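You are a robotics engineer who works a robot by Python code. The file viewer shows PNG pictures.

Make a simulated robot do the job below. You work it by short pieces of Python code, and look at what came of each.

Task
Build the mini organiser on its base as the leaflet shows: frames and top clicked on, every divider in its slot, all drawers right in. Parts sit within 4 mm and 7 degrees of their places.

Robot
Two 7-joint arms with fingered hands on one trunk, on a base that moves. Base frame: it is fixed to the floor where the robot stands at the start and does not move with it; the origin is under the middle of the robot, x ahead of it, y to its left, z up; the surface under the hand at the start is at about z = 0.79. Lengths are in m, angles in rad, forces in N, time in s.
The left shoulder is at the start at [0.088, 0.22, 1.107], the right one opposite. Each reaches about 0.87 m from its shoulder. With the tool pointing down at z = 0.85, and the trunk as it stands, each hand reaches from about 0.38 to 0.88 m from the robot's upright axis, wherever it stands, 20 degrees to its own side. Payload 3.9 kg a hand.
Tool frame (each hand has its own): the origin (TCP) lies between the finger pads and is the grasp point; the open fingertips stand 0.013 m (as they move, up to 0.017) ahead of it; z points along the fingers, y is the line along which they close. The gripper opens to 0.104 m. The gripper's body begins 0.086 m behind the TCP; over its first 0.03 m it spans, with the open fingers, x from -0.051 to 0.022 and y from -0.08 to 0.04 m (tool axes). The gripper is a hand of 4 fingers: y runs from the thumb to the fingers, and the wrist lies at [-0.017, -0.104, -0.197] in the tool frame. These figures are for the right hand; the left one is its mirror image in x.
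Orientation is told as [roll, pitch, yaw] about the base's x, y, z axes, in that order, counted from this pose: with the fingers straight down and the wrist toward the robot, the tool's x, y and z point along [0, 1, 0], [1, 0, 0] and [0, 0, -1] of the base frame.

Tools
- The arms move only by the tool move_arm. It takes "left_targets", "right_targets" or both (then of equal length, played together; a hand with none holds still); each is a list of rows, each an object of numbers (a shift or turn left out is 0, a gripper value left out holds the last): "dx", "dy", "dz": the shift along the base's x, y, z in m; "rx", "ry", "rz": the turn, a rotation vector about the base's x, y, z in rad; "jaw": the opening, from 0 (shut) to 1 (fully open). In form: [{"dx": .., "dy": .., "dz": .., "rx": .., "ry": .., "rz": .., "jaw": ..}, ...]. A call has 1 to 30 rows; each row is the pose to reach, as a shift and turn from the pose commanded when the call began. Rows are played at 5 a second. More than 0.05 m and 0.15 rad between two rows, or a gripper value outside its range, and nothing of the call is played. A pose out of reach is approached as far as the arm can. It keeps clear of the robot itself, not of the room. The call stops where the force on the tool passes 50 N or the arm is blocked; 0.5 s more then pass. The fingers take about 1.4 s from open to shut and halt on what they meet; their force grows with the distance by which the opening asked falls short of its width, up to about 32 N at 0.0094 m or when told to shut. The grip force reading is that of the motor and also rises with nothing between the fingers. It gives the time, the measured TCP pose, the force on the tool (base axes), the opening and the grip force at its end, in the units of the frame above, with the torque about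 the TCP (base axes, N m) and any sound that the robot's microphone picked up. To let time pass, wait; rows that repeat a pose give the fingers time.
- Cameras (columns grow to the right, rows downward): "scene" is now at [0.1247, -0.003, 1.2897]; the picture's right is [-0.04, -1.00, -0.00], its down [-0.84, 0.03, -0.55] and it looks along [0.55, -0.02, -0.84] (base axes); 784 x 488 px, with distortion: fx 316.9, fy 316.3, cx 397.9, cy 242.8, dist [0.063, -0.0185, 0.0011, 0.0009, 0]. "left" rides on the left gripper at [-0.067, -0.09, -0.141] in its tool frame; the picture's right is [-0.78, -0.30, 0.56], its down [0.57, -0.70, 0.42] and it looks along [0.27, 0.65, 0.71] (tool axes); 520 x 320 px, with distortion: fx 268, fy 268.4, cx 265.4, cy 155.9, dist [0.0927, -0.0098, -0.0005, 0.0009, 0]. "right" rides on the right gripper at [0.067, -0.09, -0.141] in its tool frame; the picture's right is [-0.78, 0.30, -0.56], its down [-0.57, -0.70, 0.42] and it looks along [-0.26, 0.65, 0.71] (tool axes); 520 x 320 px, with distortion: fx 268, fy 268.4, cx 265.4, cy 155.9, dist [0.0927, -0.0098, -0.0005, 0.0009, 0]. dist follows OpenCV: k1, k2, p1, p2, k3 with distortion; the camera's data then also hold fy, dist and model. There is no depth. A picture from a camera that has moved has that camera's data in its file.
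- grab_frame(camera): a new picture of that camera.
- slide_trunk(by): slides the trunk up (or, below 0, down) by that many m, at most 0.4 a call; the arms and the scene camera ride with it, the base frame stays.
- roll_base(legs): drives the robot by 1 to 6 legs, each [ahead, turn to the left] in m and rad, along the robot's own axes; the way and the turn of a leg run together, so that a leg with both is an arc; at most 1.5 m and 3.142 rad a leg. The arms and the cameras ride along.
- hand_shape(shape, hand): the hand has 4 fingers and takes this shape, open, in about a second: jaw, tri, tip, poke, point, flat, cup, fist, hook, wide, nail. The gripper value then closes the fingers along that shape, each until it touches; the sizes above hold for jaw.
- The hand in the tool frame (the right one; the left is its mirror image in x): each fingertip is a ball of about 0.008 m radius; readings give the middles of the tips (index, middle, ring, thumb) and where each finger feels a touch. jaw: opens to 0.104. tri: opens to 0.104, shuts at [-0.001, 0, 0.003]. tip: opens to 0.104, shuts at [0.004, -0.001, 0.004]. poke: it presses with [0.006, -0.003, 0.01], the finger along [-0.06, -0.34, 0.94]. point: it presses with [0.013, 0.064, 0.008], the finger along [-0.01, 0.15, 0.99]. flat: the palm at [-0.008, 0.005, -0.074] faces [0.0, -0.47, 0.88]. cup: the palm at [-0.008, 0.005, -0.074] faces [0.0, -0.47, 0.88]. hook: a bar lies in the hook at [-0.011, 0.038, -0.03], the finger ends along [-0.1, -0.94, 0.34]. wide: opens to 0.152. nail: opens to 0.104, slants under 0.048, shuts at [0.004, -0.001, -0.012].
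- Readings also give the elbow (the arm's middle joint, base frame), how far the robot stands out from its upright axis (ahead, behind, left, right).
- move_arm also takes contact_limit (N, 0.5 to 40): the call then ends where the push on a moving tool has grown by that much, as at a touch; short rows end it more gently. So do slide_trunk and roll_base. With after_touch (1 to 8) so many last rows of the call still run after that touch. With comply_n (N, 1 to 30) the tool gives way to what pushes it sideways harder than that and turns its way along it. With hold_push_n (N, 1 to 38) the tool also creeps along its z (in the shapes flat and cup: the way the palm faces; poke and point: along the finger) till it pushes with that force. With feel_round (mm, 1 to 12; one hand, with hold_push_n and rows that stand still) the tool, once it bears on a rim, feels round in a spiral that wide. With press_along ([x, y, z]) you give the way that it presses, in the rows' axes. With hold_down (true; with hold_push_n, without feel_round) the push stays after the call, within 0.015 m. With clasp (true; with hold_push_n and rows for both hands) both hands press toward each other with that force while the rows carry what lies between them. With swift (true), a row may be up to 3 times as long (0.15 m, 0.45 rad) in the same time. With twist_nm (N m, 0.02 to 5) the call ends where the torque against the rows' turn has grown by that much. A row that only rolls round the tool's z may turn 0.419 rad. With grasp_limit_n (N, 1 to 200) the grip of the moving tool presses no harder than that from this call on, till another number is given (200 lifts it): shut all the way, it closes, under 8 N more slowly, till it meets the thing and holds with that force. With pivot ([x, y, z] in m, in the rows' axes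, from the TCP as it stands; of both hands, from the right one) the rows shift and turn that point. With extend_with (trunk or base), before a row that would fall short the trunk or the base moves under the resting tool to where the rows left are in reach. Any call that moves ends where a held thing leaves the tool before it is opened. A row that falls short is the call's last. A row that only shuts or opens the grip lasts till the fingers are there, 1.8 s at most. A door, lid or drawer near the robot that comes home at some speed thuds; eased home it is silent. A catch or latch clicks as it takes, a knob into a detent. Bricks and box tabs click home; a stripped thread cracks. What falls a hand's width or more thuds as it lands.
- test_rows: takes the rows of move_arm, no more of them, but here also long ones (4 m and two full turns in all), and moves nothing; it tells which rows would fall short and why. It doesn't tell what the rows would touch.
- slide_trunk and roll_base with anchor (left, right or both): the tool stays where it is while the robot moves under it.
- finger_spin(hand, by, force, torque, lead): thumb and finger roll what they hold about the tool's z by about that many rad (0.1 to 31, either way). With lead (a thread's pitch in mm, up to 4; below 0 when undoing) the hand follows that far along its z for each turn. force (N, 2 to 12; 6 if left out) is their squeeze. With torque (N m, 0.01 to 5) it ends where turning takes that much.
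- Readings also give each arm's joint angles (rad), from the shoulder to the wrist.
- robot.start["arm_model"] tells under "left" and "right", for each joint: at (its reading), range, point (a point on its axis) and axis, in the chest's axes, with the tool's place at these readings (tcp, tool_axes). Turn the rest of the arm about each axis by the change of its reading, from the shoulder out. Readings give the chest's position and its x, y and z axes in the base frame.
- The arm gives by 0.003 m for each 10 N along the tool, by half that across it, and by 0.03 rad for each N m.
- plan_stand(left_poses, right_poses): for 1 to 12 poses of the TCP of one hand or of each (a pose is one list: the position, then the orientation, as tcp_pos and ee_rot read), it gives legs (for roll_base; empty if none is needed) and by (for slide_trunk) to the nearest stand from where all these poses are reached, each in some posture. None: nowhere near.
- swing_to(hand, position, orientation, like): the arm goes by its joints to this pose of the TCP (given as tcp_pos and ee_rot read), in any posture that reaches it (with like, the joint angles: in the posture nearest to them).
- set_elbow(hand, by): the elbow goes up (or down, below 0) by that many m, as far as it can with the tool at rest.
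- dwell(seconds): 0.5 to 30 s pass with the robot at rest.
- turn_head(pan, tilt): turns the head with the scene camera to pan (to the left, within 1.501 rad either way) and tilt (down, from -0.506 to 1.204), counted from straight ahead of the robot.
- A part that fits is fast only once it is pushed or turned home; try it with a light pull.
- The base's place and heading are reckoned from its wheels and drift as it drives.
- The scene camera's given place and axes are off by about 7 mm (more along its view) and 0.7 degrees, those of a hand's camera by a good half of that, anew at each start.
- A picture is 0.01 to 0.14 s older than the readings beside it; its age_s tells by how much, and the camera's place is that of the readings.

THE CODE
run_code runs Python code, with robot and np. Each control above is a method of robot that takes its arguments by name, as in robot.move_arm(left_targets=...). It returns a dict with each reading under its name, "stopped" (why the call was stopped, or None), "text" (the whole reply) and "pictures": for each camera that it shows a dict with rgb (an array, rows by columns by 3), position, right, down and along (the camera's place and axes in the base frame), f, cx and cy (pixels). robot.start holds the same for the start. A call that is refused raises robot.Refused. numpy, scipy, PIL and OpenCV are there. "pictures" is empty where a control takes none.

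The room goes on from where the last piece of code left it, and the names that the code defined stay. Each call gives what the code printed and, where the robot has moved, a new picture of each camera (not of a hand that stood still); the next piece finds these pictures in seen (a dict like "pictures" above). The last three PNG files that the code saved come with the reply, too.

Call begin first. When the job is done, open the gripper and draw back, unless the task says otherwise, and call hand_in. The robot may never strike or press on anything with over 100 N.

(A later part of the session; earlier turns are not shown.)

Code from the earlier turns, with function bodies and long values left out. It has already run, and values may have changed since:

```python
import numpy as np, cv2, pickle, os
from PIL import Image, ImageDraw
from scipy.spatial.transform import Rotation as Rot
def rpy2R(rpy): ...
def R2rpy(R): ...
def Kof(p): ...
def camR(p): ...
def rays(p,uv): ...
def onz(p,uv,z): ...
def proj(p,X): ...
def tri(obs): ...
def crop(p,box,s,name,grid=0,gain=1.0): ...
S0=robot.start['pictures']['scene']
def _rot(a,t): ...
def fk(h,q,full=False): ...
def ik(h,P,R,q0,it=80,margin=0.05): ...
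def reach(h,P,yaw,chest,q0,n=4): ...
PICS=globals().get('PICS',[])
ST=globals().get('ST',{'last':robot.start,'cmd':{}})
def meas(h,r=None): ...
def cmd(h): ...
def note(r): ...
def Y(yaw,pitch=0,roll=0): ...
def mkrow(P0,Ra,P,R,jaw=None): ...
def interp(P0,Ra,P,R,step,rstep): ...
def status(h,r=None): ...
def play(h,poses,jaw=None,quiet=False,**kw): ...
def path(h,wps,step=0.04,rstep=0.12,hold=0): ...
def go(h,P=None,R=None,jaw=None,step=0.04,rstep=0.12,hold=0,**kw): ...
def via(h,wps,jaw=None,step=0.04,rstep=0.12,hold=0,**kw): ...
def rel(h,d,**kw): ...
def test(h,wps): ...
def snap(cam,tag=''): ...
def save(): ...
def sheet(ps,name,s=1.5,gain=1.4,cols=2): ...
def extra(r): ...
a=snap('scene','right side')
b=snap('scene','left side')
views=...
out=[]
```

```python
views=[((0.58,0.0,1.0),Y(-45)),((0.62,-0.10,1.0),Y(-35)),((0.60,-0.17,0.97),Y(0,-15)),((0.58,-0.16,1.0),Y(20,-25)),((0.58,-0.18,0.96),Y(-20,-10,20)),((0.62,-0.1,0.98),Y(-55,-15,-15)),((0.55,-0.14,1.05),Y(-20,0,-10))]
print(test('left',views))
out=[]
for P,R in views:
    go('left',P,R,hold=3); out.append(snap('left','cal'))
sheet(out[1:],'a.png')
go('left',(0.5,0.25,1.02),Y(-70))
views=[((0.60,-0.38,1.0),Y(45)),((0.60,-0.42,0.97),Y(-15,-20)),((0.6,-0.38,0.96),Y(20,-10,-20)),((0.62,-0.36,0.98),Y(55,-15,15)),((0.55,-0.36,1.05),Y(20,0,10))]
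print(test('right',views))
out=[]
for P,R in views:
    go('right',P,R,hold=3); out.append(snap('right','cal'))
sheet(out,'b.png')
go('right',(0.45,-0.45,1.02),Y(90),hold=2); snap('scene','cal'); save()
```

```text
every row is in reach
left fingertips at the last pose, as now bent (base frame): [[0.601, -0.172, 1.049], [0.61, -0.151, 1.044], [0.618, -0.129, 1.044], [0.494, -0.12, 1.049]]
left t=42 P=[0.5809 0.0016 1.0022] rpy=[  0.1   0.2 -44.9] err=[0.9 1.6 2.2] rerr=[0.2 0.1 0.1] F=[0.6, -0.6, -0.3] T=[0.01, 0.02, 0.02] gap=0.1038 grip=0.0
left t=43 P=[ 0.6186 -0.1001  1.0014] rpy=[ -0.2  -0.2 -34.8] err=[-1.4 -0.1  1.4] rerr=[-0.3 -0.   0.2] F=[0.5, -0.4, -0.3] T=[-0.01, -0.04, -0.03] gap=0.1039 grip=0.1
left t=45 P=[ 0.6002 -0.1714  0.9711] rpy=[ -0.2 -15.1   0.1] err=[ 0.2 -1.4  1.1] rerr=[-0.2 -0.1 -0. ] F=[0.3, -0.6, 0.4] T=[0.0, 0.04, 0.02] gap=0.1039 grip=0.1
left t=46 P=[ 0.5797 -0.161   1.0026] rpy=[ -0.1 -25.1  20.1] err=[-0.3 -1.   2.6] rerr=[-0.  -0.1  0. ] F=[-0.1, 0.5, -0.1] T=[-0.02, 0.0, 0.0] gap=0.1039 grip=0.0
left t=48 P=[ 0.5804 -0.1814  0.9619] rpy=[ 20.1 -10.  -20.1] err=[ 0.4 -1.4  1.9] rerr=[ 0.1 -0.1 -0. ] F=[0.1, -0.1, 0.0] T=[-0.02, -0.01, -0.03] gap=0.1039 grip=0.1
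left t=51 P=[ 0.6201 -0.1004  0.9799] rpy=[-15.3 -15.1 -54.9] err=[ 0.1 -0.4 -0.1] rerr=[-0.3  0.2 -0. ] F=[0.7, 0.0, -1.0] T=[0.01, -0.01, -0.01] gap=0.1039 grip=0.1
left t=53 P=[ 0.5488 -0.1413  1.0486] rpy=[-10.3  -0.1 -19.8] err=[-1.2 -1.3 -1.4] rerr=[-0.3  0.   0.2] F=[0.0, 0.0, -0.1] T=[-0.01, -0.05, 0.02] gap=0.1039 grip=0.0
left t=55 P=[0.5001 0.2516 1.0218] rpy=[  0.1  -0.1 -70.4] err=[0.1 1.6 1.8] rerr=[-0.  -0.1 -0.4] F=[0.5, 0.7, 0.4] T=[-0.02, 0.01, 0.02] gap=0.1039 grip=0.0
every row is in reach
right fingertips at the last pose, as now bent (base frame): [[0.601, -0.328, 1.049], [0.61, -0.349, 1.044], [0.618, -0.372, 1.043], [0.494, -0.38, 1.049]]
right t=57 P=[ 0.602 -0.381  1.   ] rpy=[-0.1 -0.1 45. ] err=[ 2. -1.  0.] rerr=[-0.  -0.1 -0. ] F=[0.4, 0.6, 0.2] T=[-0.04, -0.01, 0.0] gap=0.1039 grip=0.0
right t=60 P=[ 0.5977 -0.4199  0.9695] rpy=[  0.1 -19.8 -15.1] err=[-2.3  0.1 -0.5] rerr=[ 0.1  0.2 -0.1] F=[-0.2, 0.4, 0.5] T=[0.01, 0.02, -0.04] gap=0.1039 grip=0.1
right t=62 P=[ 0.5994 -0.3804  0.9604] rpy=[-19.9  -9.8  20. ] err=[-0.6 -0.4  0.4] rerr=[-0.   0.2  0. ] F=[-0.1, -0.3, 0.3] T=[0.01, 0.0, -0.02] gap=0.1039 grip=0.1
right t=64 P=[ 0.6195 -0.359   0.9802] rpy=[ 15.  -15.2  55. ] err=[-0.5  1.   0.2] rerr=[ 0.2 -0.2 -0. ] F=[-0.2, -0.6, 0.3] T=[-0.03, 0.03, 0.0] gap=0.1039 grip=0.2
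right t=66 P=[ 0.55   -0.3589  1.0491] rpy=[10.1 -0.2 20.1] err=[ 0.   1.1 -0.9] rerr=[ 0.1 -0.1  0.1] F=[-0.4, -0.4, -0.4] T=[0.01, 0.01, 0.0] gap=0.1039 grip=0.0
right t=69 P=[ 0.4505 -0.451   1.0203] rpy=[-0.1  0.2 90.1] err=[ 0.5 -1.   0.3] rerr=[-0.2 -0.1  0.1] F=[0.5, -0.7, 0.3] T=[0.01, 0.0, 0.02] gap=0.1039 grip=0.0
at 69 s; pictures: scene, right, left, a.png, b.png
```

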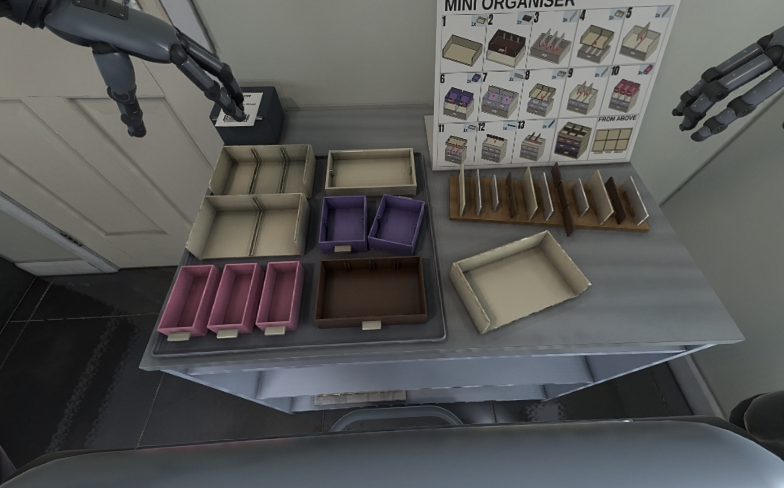

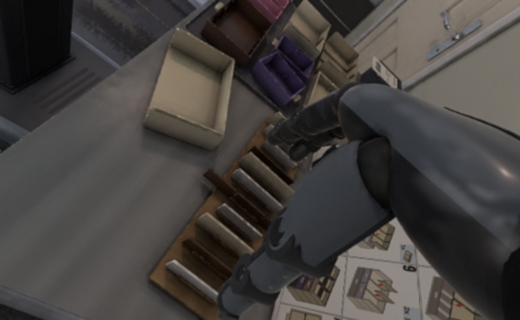

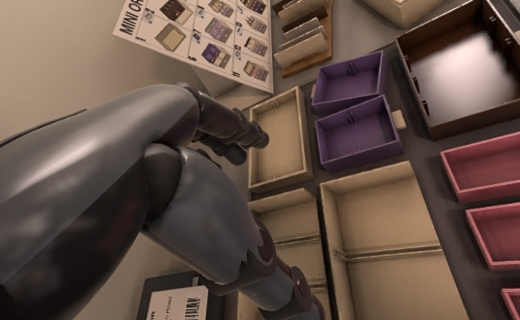

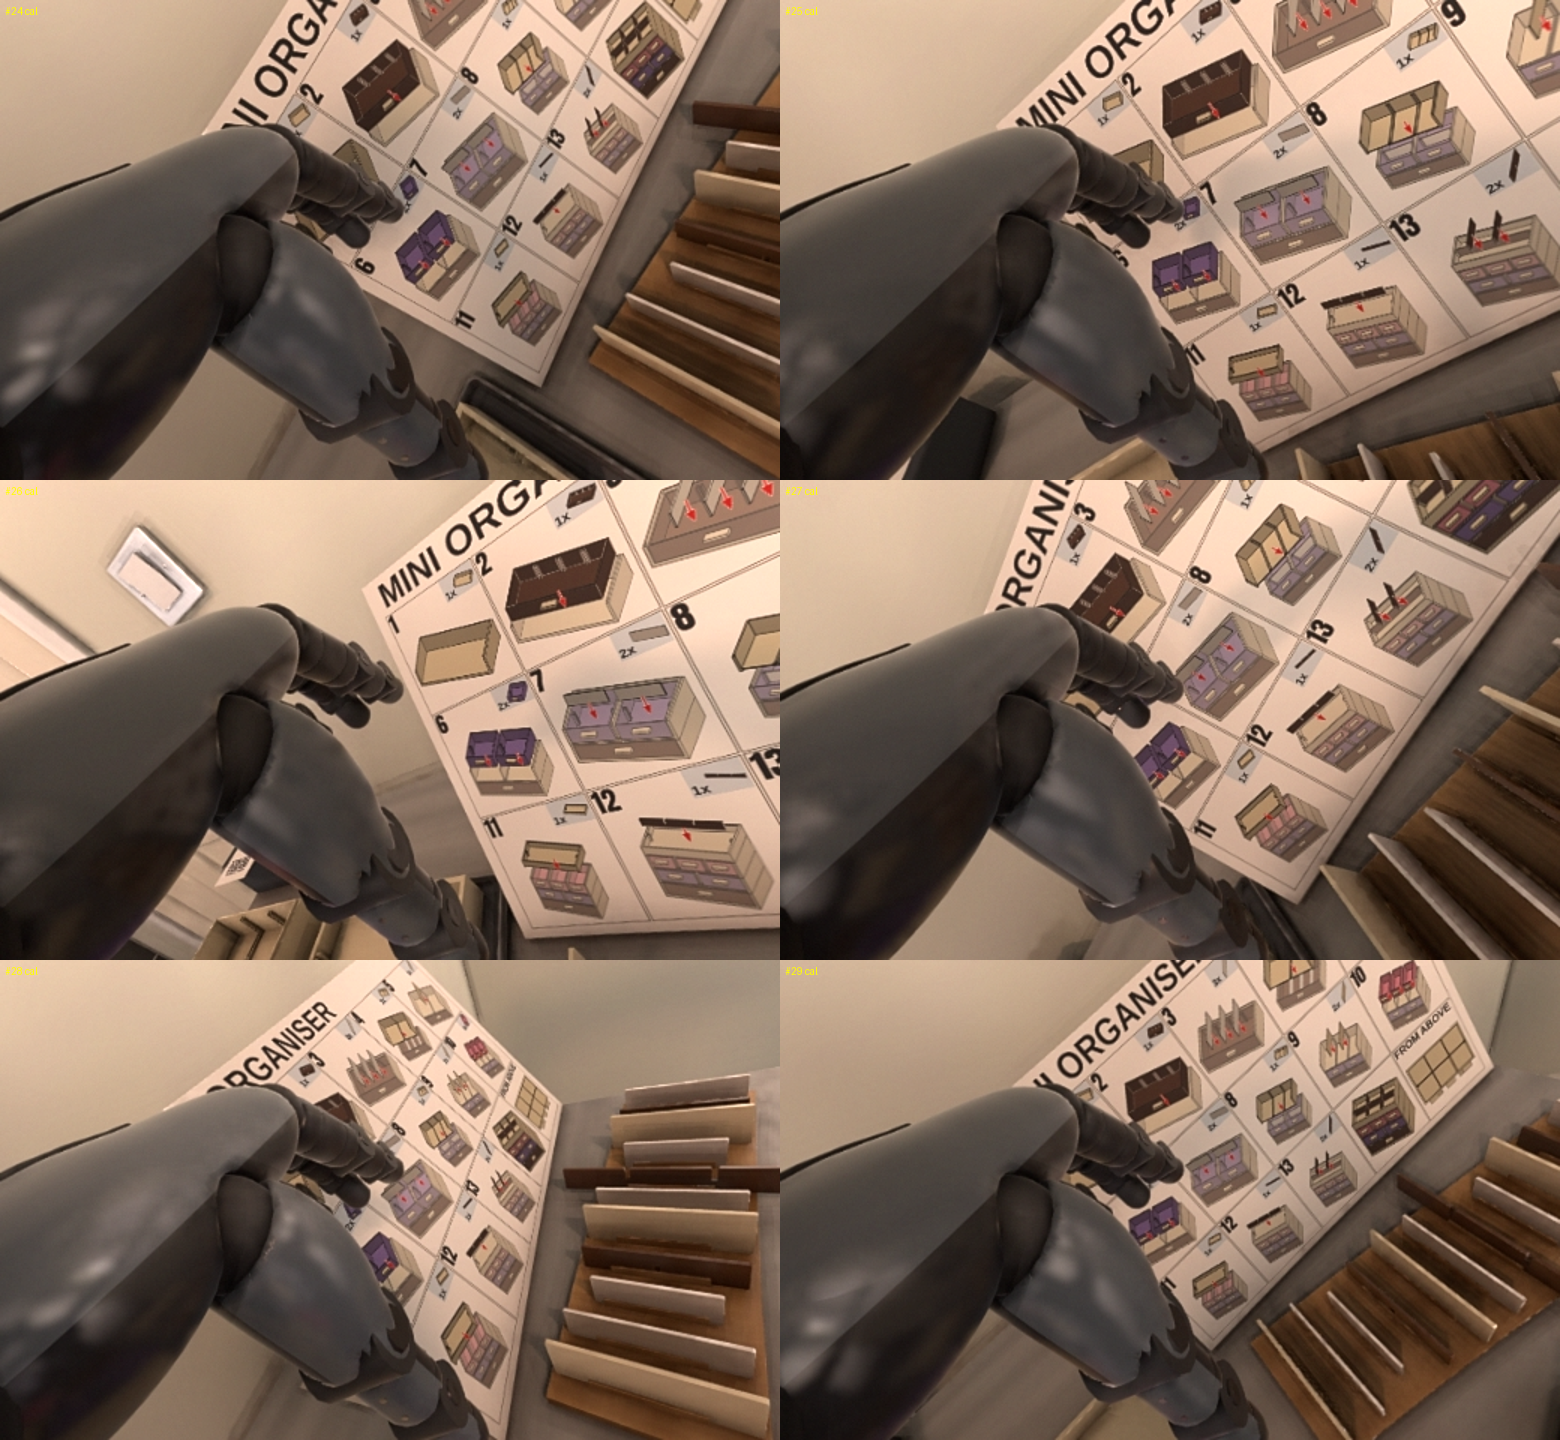

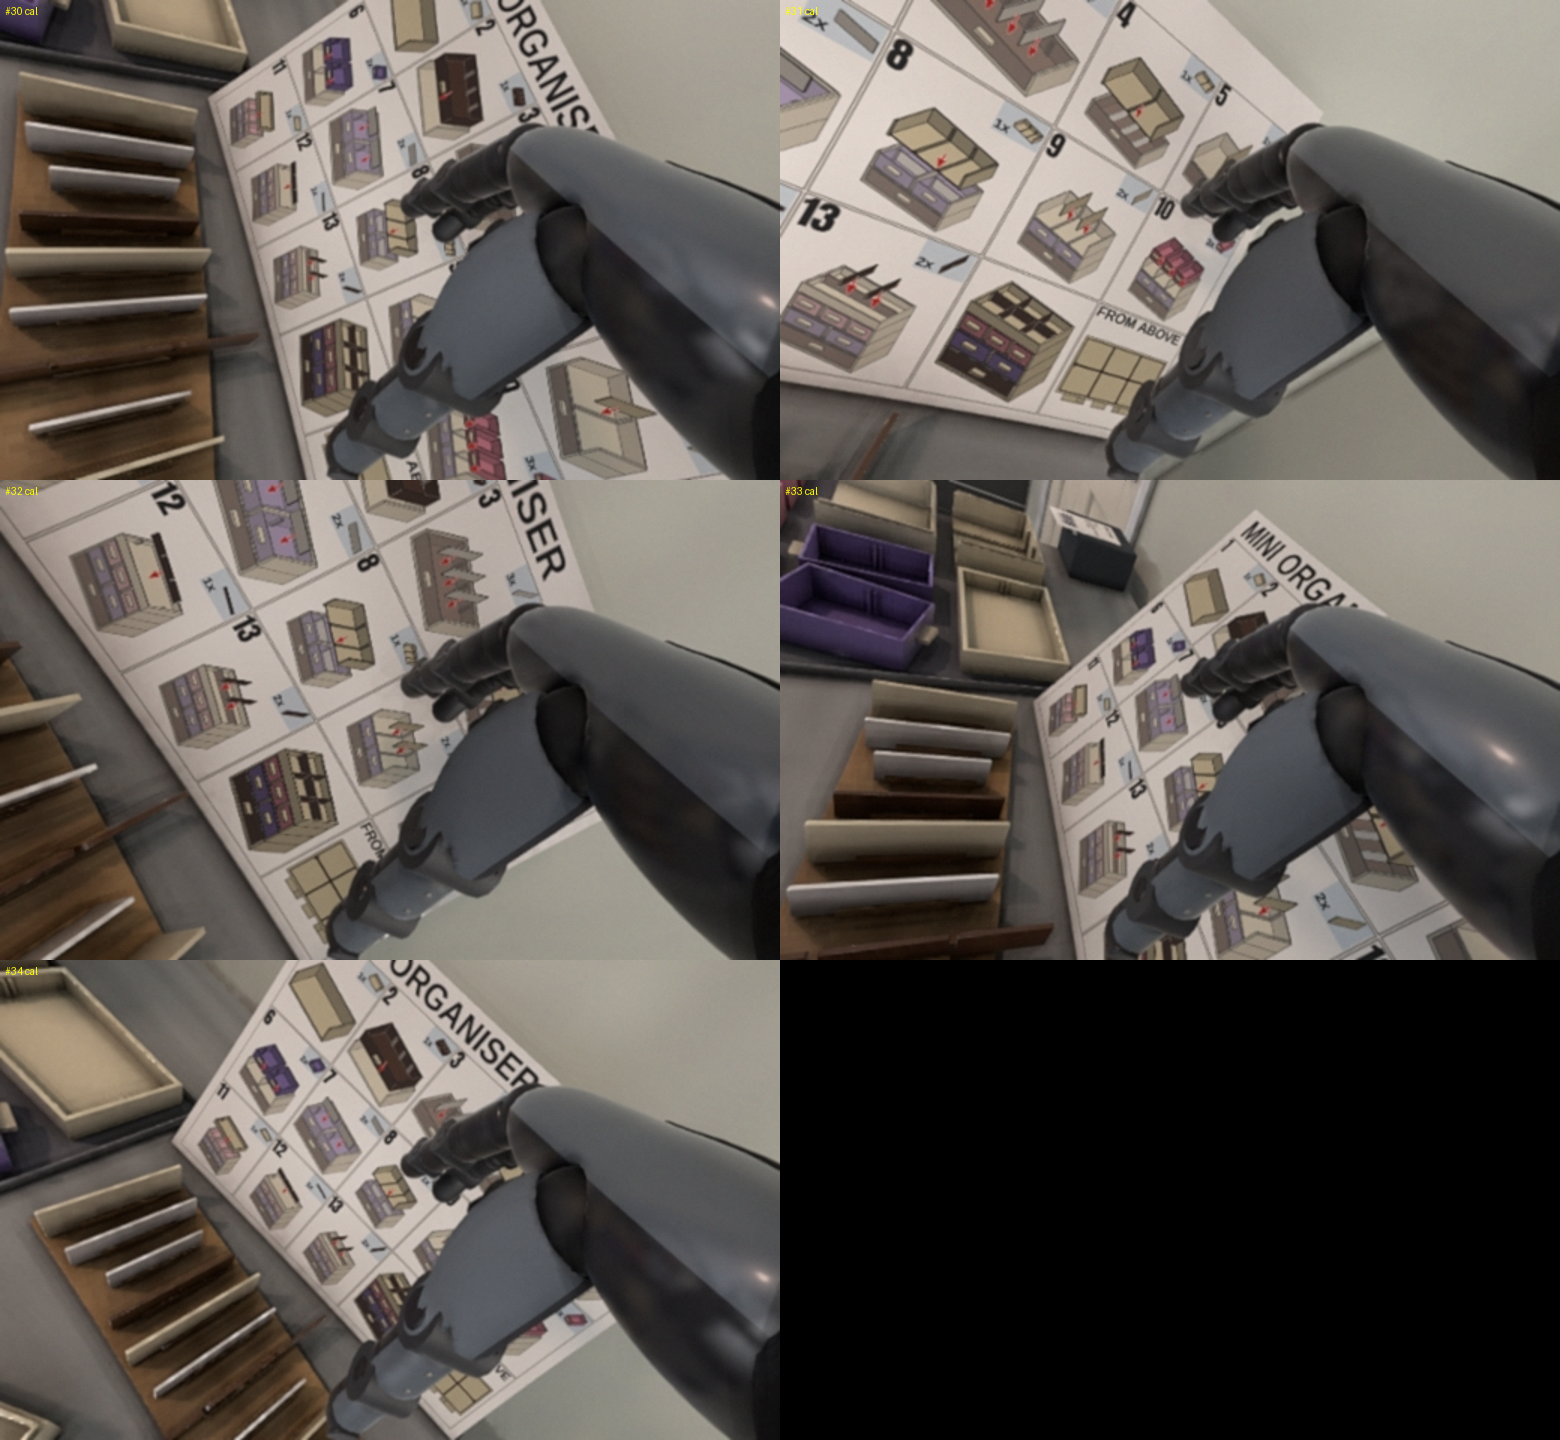

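```python
helper4=r'''
CAL=globals().get('CAL',{c:np.zeros(6) for c in('scene','left','right')})
def cor(p,c=None,ex=None):
    c=CAL[p['cam']] if c is None else c
    if ex is None: ex=p.get('ex')
    if ex is not None: c=c+ex
    R=camR(p); q=dict(p); q['position']=np.array(p['position'])+R@c[:3]
    R2=R@Rot.from_rotvec(c[3:]).as_matrix(); q['right'],q['down'],q['along']=R2.T; return q
HM={}
m=np.ones((320,520),np.uint8); cv2.fillPoly(m,[np.array([(520,140),(440,98),(350,76),(325,85),(262,125),(262,148),(285,165),(283,195),(262,225),(232,255),(210,295),(210,320),(250,320),(335,285),(345,255),(392,225),(440,290),(470,320),(520,320)])],0); HM['right']=m
HM['left']=np.ones((320,520),np.uint8); cv2.fillPoly(HM['left'],[np.array([(0,135),(85,100),(180,76),(205,85),(275,125),(275,148),(250,170),(250,195),(275,225),(300,255),(330,295),(330,320),(255,320),(195,285),(185,255),(143,235),(100,290),(70,320),(0,320)])],0)
HM['scene']=np.ones((488,784),np.uint8)
def rect(p,O,U,V,W,H,res,mask=True,color=False):
    jj,ii=np.meshgrid(np.arange(W),np.arange(H))
    X=O+jj[...,None]*res*U+ii[...,None]*res*V
    X=X.reshape(-1,3); uv=proj(p,X).reshape(H,W,2).astype(np.float32)
    c=(X-p['position'])@camR(p); ok=((c[:,2]>0.02)&(np.hypot(c[:,0],c[:,1])<1.6*c[:,2])).reshape(H,W)
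    im=p['rgb'] if color else cv2.cvtColor(p['rgb'],cv2.COLOR_RGB2GRAY).astype(np.float32)
    g=cv2.remap(im,uv[...,0],uv[...,1],cv2.INTER_CUBIC)
    mm=HM[p['cam']] if mask else np.ones_like(HM[p['cam']])
    m=cv2.remap(mm,uv[...,0],uv[...,1],cv2.INTER_NEAREST)*ok
    return g,m.astype(np.uint8)
'''
open('/workdir/h4.py','w').write(helper4); exec(helper4)
def planeaxes(pl):
    R=Rot.from_rotvec([0,pl[1],pl[2]]).as_matrix()
    U=R@np.array([0,-1,0.]); V=R@np.array([-0.52,0,-0.854]); V/=np.linalg.norm(V); N=np.cross(U,V)
    C=np.array([0.72,-0.31,0.915])+pl[0]*N
    return C,U,V
res=0.0008; W,H=560,460
def origin(pl):
    C,U,V=planeaxes(pl); return C-U*W*res/2-V*(H*res-0.165),U,V
pl=np.zeros(3)
use=[p for p in PICS if p['tag'] in('cal','leaf1','leaf2','start','right side','mid') or p['id'] in(3,4,5,6,16,17)]
O,U,V=origin(pl)
ref,rm=rect(cor(PICS[35]),O,U,V,W,H,res)
ims=[rect(cor(PICS[i]),O,U,V,W,H,res) for i in (35,1,24,31)]
Image.fromarray(np.clip(np.vstack([np.hstack([a*m for a,m in ims[:2]]),np.hstack([a*m for a,m in ims[2:]])]),0,255).astype(np.uint8)).save('a.png')
```

```text
at 69 s; pictures: a.png
```

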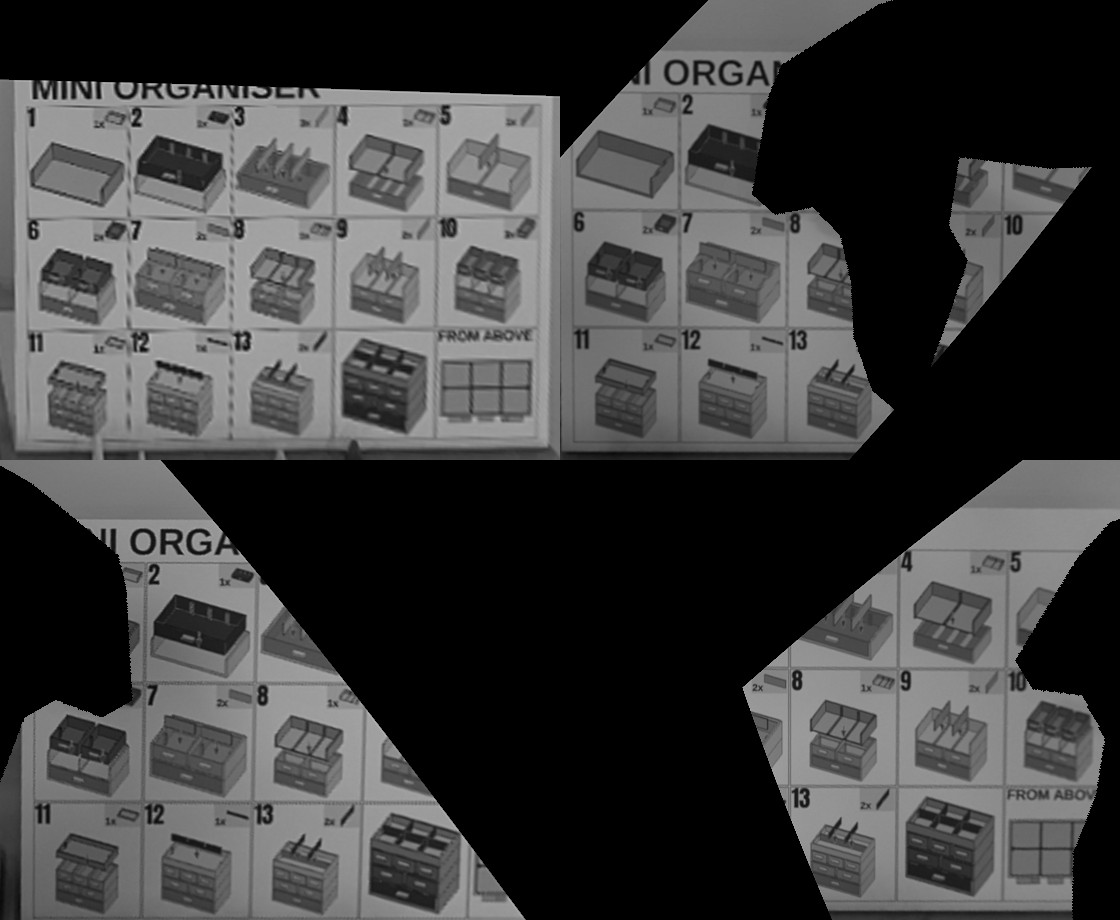

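```python
from scipy.sparse import lil_matrix
def hp(g): return cv2.GaussianBlur(g,(0,0),1.0)-cv2.GaussianBlur(g,(0,0),8)
def matchall(ref,rm,pl,sr,hw=18,thr=0.8):
    O,U,V=origin(pl); obs=[]; pts=[]
    rh=hp(ref)
    cand=cv2.goodFeaturesToTrack(cv2.GaussianBlur(ref,(0,0),1.5),170,0.03,20,mask=cv2.erode(rm,np.ones((2*hw+5,2*hw+5),np.uint8),borderValue=0),blockSize=15).reshape(-1,2).astype(int)
    cand=[c for c in cand if 20<c[0]<540 and c[1]<420]
    for k,p in enumerate(use):
        q=cor(p); g,m=rect(q,O,U,V,W,H,res); g=hp(g)
        g=np.pad(g,60); m=np.pad(m,60)
        for j,(x,y) in enumerate(cand):
            T=rh[y-hw:y+hw+1,x-hw:x+hw+1]; X,Yy=x+60,y+60
            S=g[Yy-hw-sr:Yy+hw+sr+1,X-hw-sr:X+hw+sr+1]
            c=cv2.matchTemplate(S,T,cv2.TM_CCOEFF_NORMED); iy,ix=np.unravel_index(c.argmax(),c.shape)
            if c.max()<thr or min(ix,iy)==0 or max(ix,iy)==2*sr: continue
            if not m[Yy+iy-sr-hw:Yy+iy-sr+hw+1,X+ix-sr-hw:X+ix-sr+hw+1].all(): continue
            dx=0.5*(c[iy,ix-1]-c[iy,ix+1])/(c[iy,ix-1]-2*c[iy,ix]+c[iy,ix+1]); dy=0.5*(c[iy-1,ix]-c[iy+1,ix])/(c[iy-1,ix]-2*c[iy,ix]+c[iy+1,ix])
            Xw=O+(x+ix-sr+dx)*res*U+(y+iy-sr+dy)*res*V
            obs.append((k,j,*proj(q,Xw)[0]))
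    return np.array(cand)*res,np.array(obs)
cams=['scene','left','right']
def BA(ab,obs,pl,sig_t=0.0004,sig_r=0.001):
    n=len(ab); K=len(use); ki=obs[:,0].astype(int); ji=obs[:,1].astype(int)
    x0=np.r_[pl,np.concatenate([CAL[c] for c in cams]),np.zeros(6*K),ab.ravel()]
    def f(x):
        O,U,V=origin(x[:3]); A=x[21+6*K:].reshape(-1,2); X=O+A[:,:1]*U+A[:,1:]*V; r=np.zeros((len(obs),2))
        for k,p in enumerate(use):
            s=ki==k
            if s.any():
                ci=cams.index(p['cam']); r[s]=proj(cor(p,x[3+6*ci:9+6*ci],x[21+6*k:27+6*k]),X[ji[s]])-obs[s,2:]
        e=x[21:21+6*K].reshape(K,6)/np.r_[[sig_t]*3,[sig_r]*3]
        r=r/0.25; r=r/ (1+(r**2).sum(1,keepdims=True)/9)**0.25
        return np.r_[r.ravel(),e.ravel(),x[3:21]/np.tile([.007,.007,.007,.012,.012,.012],3),(A-ab).ravel()/0.05]
    m=len(f(x0)); S=lil_matrix((m,len(x0)),dtype=int)
    for i,(k,j) in enumerate(zip(ki,ji)):
        ci=cams.index(use[k]['cam'])
        for a in(2*i,2*i+1):
            S[a,:3]=1; S[a,3+6*ci:9+6*ci]=1; S[a,21+6*k:27+6*k]=1; S[a,21+6*K+2*j:23+6*K+2*j]=1
    b=2*len(obs)
    for i in range(6*K): S[b+i,21+i]=1
    for i in range(18): S[b+6*K+i,3+i]=1
    for i in range(2*n): S[b+6*K+18+i,21+6*K+i]=1
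    from scipy.optimize._numdiff import approx_derivative,group_columns
    grp=group_columns(S); x=x0.copy()
    for it in range(15):
        J=approx_derivative(f,x,method='2-point',abs_step=1e-7,sparsity=(S,grp)); r=f(x); Hs=(J.T@J).toarray()
        dx=-np.linalg.solve(Hs,J.T@r); 
        t=1
        while t>0.01 and (f(x+t*dx)**2).sum()>(r**2).sum(): t/=2
        x+=t*dx
        if np.abs(t*dx).max()<2e-6: break
    sd=np.sqrt(np.diag(np.linalg.inv(Hs)))
    r=f(x)[:b].reshape(-1,2)*0.25
    print('n',len(obs),'median px',np.median(np.linalg.norm(r,axis=1)),'it',it)
    for i,c in enumerate(cams):
        CAL[c]=x[3+6*i:9+6*i].copy(); print(c,CAL[c]*1000,'sd',(sd[3+6*i:9+6*i]*1000).round(2))
    E=x[21:21+6*K].reshape(K,6); print('per-pic rms',E.std(0)*1000)
    return x[:3],E
O,U,V=origin(pl); ref,rm=rect(cor(PICS[35]),O,U,V,W,H,res)
ab,obs=matchall(ref,rm,pl,30,thr=0.75); pl,E=BA(ab,obs,pl); print(pl)
for rep in range(2):
    O,U,V=origin(pl); acc=np.zeros((H,W),np.float32); ws=np.zeros((H,W),np.float32)
    for k,p in enumerate(use):
        if p['cam']=='scene' or p['id'] in (16,17,5,6): continue
        g,m=rect(cor(p,ex=E[k]),O,U,V,W,H,res); 
        if m.sum()<1000: continue
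        w=np.clip(cv2.distanceTransform(m,cv2.DIST_L2,3)/30,0,1); g=g/np.percentile(g[m>0],80)*150; acc+=g*w; ws+=w
    ref=acc/np.maximum(ws,1e-6); rm=(ws>0.3).astype(np.uint8)
    ab,obs=matchall(ref,rm,pl,6,thr=0.85); pl,E=BA(ab,obs,pl); print(pl)
Image.fromarray(np.clip(ref*1.4,0,255).astype(np.uint8)).resize((W*2,H*2),Image.BICUBIC).save('a.png')
for k,p in enumerate(use): print(p['id'],p['cam'],(obs[:,0]==k).sum(),(E[k]*1000).round(2))
```

```text
n 1461 median px 0.10480819484329545 it 13
scene [ 2.8958 -1.1225 -6.739  -1.6441  2.2901  8.42  ] sd [0.53 0.79 0.73 1.01 0.86 1.03]
left [-2.7148  2.0385  4.3754  0.7432  6.24   -4.3159] sd [0.49 0.48 0.4  0.96 1.02 1.  ]
right [-2.6298  3.8356 -4.935  -2.5962  5.1021 -5.2488] sd [0.41 0.45 0.4  0.91 0.92 0.96]
per-pic rms [0.3067 0.2894 0.4042 0.5755 0.5744 0.797 ]
[-0.0232 -0.0227 -0.0008]
n 1482 median px 0.061567733022602975 it 4
scene [ 2.4492 -0.9413 -6.4684 -1.2409  2.8997  8.0312] sd [0.5  0.75 0.65 0.98 0.83 0.87]
left [-2.463   1.8222  4.3037  0.0631  5.125  -4.8589] sd [0.44 0.43 0.38 0.76 0.84 0.77]
right [-2.7286  3.707  -4.952  -2.3714  5.4691 -5.7983] sd [0.39 0.43 0.39 0.85 0.8  0.76]
per-pic rms [0.3037 0.2996 0.4244 0.5566 0.5507 0.8205]
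[-0.0233 -0.0235 -0.0009]
n 1438 median px 0.05979876910449406 it 5
scene [ 2.4602 -1.1953 -6.5969 -1.5906  2.9243  7.906 ] sd [0.5  0.75 0.65 0.98 0.83 0.87]
left [-2.5221  1.7576  4.2824 -0.0934  5.2127 -4.9504] sd [0.44 0.43 0.38 0.76 0.84 0.77]
right [-2.7062  3.695  -4.9485 -2.3778  5.5172 -5.7607] sd [0.4  0.43 0.39 0.86 0.8  0.76]
per-pic rms [0.3106 0.3041 0.4182 0.5447 0.5396 0.8346]
[-0.0233 -0.0234 -0.0009]
0 scene 129 [ 0.14  0.02 -0.03  0.01  0.22  0.05]
1 right 48 [-0.1   0.25  0.33 -0.46  0.04 -1.06]
2 right 53 [ 0.5   0.12  0.32 -0.1   0.24  0.66]
3 right 36 [-0.35 -0.02 -0.59  0.27 -0.93 -0.21]
4 right 30 [-0.21  0.46  0.39 -0.68 -0.68 -0.27]
5 right 39 [-0.19 -0.28 -0.15  0.34 -0.21 -1.05]
6 right 2 [ 0.22 -0.39 -0.3   0.89  0.93 -0.37]
9 scene 127 [-0.31 -0.03  0.11 -0.19 -0.63 -0.02]
11 scene 103 [-0.   -0.03 -0.1   0.13  0.16 -0.11]
16 left 3 [-0.26 -0.38 -0.08  0.88 -0.47 -0.54]
17 left 41 [ 0.34  0.09 -0.08 -0.37  0.32  1.55]
23 left 49 [-0.01  0.4   0.31 -0.82 -0.2   0.16]
24 left 58 [ 0.11 -0.42 -0.42  0.55  0.05  1.04]
25 left 50 [ 0.36  0.62  0.06 -1.    0.64  0.68]
26 left 56 [-0.58 -0.26  0.96 -0.42 -0.78 -1.67]
27 left 45 [ 0.58  0.01 -0.55  0.24  0.61  0.24]
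28 left 96 [-0.1   0.19 -0.41 -0.03  0.09 -0.51]
29 left 86 [-0.46 -0.23  0.23  0.96 -0.23 -0.99]
30 right 56 [ 0.5   0.06  0.45 -0.27  1.4   1.52]
31 right 50 [-0.19 -0.27  0.44  0.02  0.13  0.96]
32 right 44 [-0.16  0.15 -0.22  0.14 -0.29 -1.26]
33 right 47 [-0.25 -0.56 -1.03  0.72 -0.54  0.33]
34 right 61 [ 0.24  0.5   0.34 -0.87 -0.06  0.69]
35 scene 129 [ 0.18  0.04 -0.    0.04  0.27  0.13]
at 69 s; pictures: a.png
```

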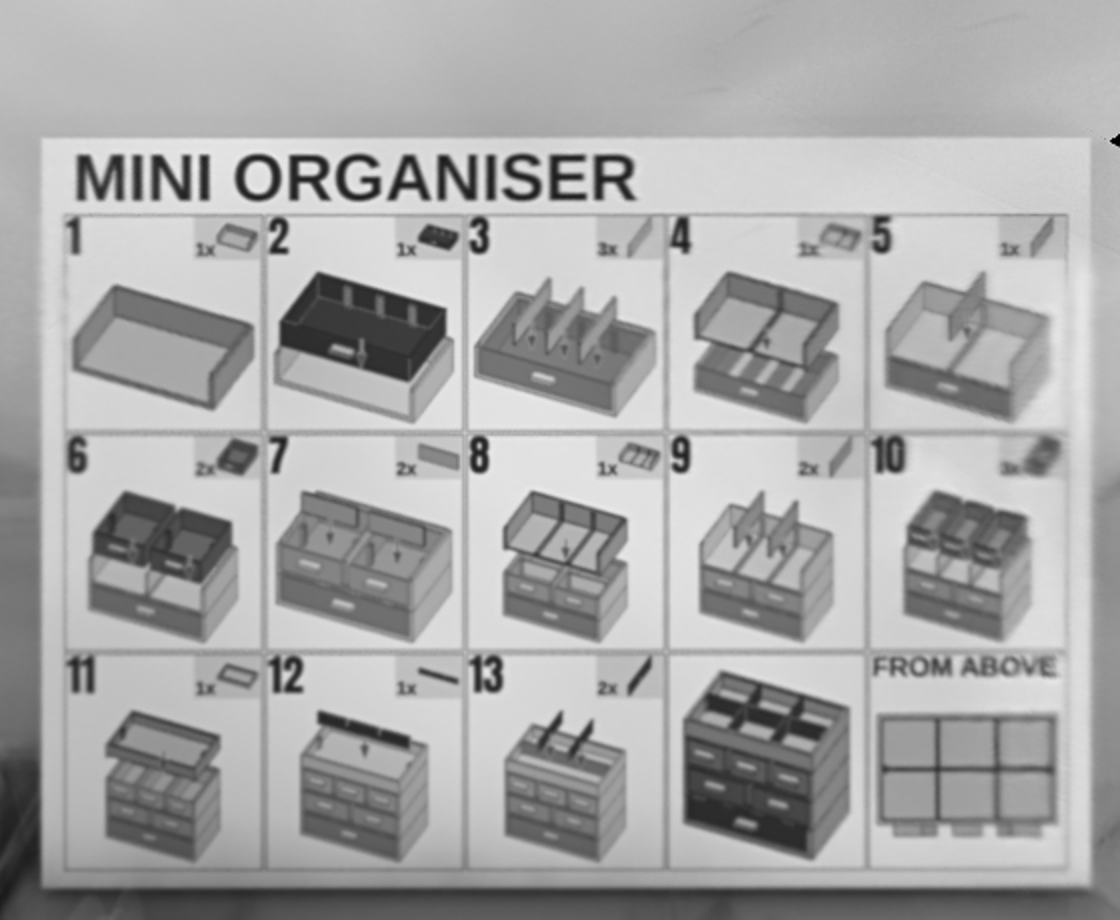

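```python
pickle.dump(CAL,open('/workdir/cal.pkl','wb'))
crop(PICS[12],(55,55,285,285),5,'a.png',grid=20,gain=1.4)
crop(PICS[14],(30,0,230,250),5,'b.png',grid=20,gain=1.4)
crop(PICS[21],(285,70,485,300),5,'c.png',grid=20,gain=1.4)
```

```text
at 69 s; pictures: a.png, b.png, c.png
```

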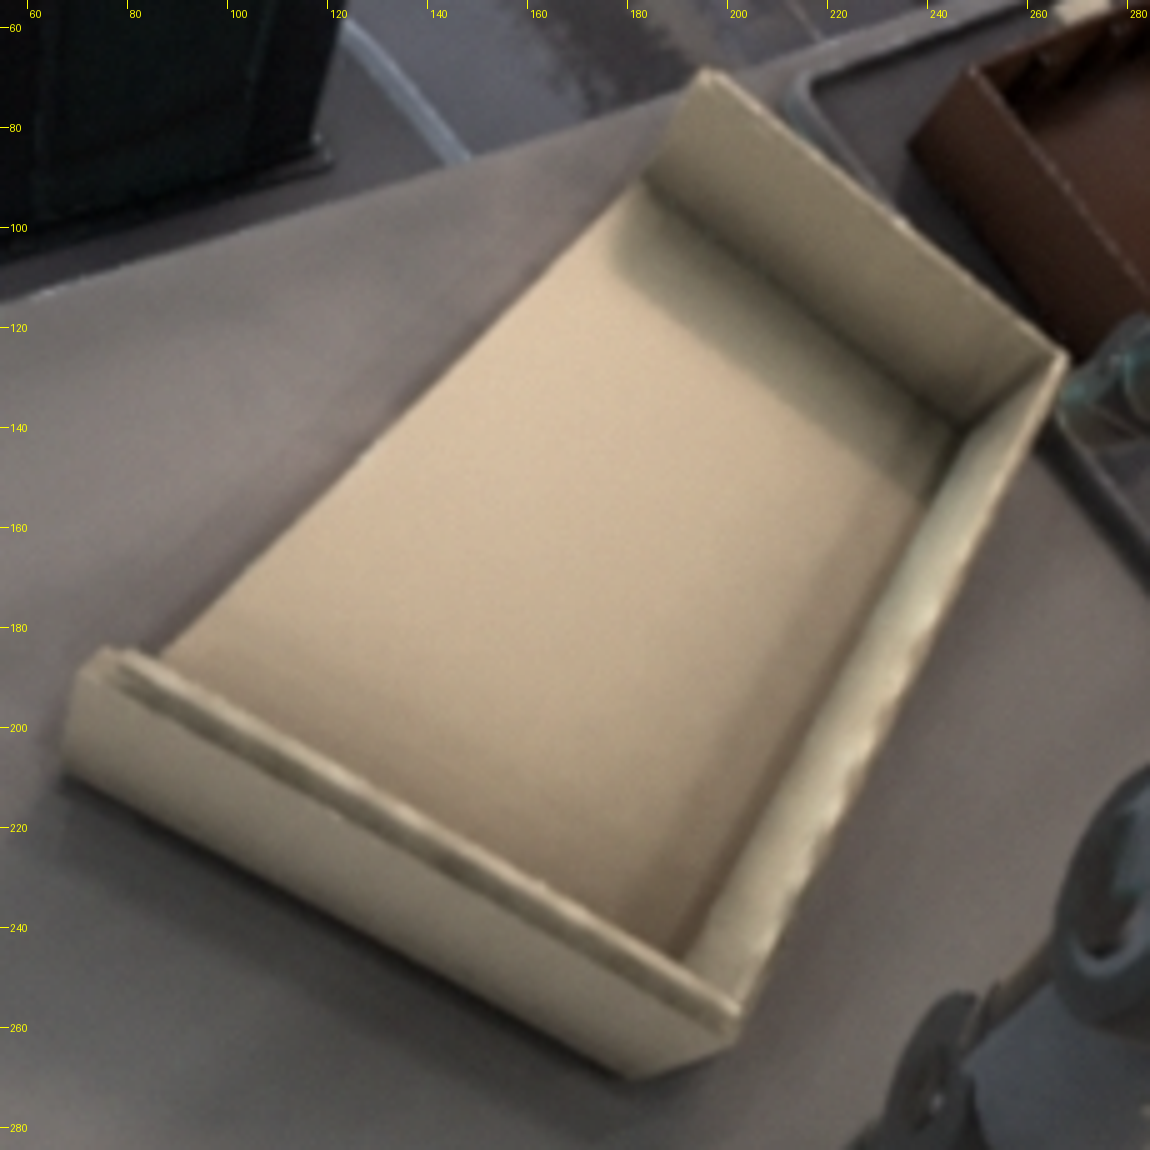

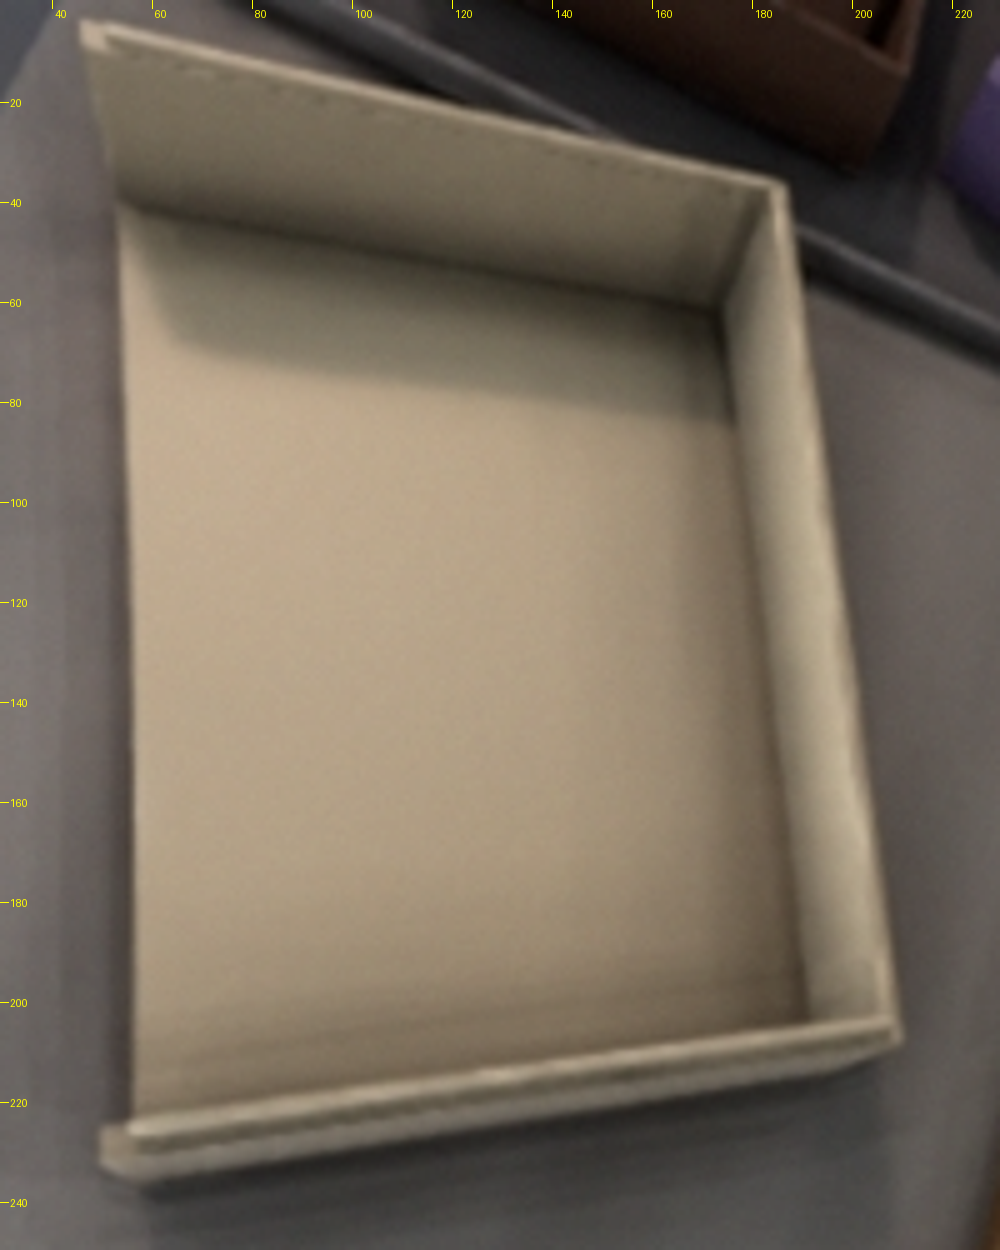

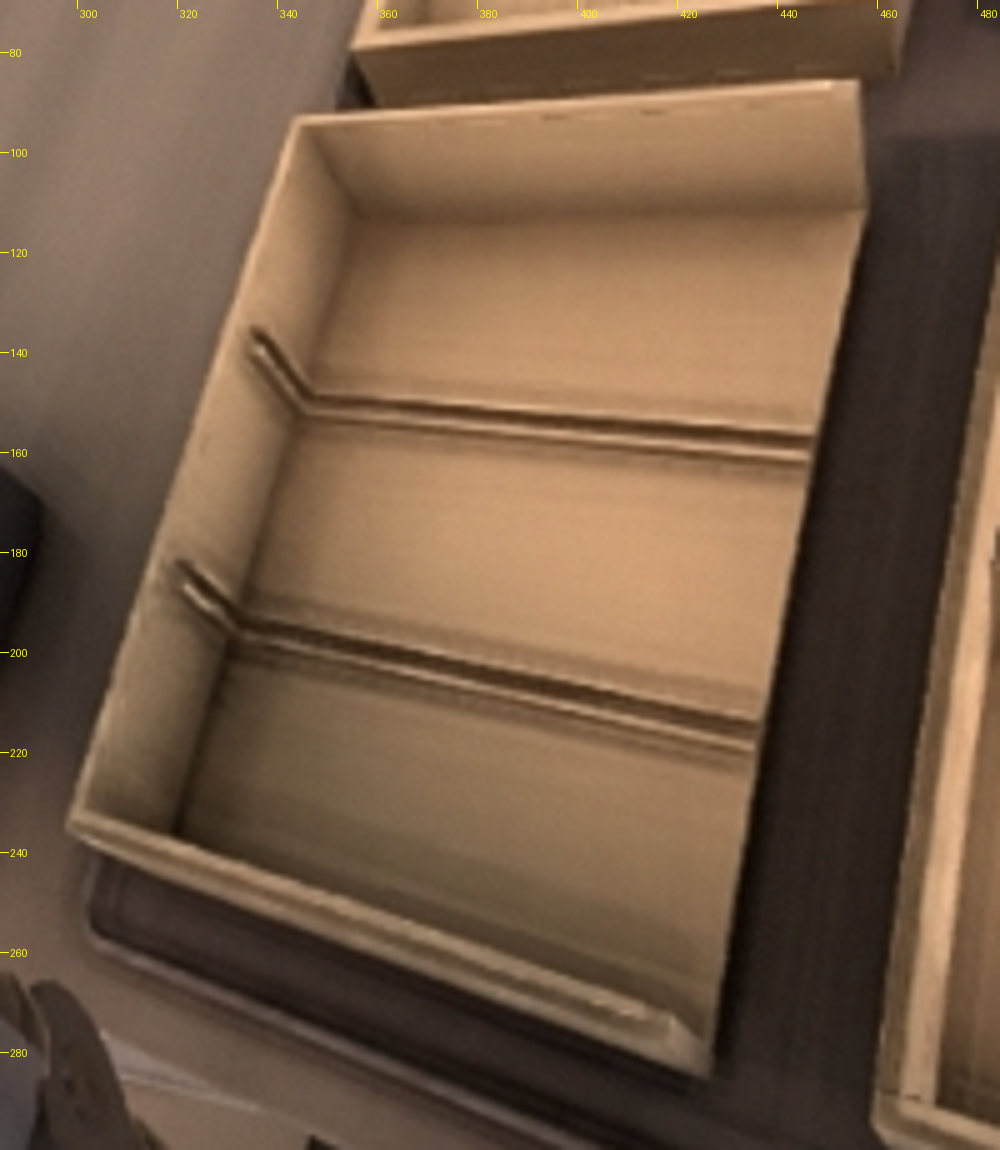

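```python
C=lambda i: cor(PICS[i])
P={}
for n,a,b in [('BLtop',(268.1,125.5),(186.5,36.1)),('BRtop',(203.5,256.5),(208.9,203.1)),('BRsh',(202.1,262.1),(210.1,208.1)),('FRsh',(70.1,188.9),(49.5,231.5)),('FRbot',(66.9,208.9),(59.5,236.1)),('BRbot',(180.5,270.5),(196.5,213.9)),('FLfloor',(182.5,90.1),(52.9,40.1)),('BLfloor',(246.9,140.9),(174.3,62.7)),('FLsh',(195.1,68.1),(45.5,3.9))]:
    P[n],e=tri([(C(12),a),(C(14),b)]); print(n,P[n],e)
print(np.linalg.norm(P['FLsh']-P['FRsh']),np.linalg.norm(P['BRsh']-P['FRsh']),np.linalg.norm(P['BLtop']-P['BRtop']))
def topview(p,x0,x1,y0,y1,z,res,name=None,gain=1.3,grid=0.02,mask=False):
    q=p if p.get('_c') else cor(p)
    Wd=int((y1-y0)/res); Hd=int((x1-x0)/res)
    g,m=rect(q,np.array([x1,y1,z]),np.array([0,-1.,0]),np.array([-1.,0,0]),Wd,Hd,res,mask=mask,color=True)
    I=Image.fromarray(np.clip(g*gain*m[...,None],0,255).astype(np.uint8)); d=ImageDraw.Draw(I)
    for x in np.arange(np.ceil(x0/grid)*grid,x1,grid):
        Yp=(x1-x)/res; d.line([0,Yp,10,Yp],fill=(255,255,0)); d.text((12,Yp-5),f'{x:.2f}',fill=(255,255,0))
    for y in np.arange(np.ceil(y0/grid)*grid,y1,grid):
        Xp=(y1-y)/res; d.line([Xp,0,Xp,10],fill=(255,255,0)); d.text((Xp+2,12),f'{y:.2f}',fill=(255,255,0))
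    if name: I.save(name)
    return I
topview(PICS[35],0.24,0.68,-0.1,0.38,0.835,0.0004,'a.png')
topview(PICS[35],0.24,0.68,-0.52,-0.06,0.835,0.0004,'b.png')
```

```text
BLtop [ 0.3695 -0.1155  0.8472] [0.78, 0.96]
BRtop [ 0.425  -0.2728  0.8416] [0.53, 0.5]
BRsh [ 0.4269 -0.2769  0.8424] [0.18, 0.17]
FRsh [ 0.3245 -0.3105  0.8353] [0.99, 1.17]
FRbot [ 0.3264 -0.311   0.7926] [1.23, 1.37]
BRbot [ 0.4277 -0.2769  0.7955] [1.72, 1.58]
FLfloor [ 0.2702 -0.1485  0.8022] [0.34, 0.52]
BLfloor [ 0.3671 -0.1225  0.8088] [1.08, 1.3]
FLsh [ 0.2678 -0.1431  0.8381] [0.68, 1.12]
0.17674614422481666 0.10804700600571374 0.16686734925888083
at 69 s; pictures: a.png, b.png
```

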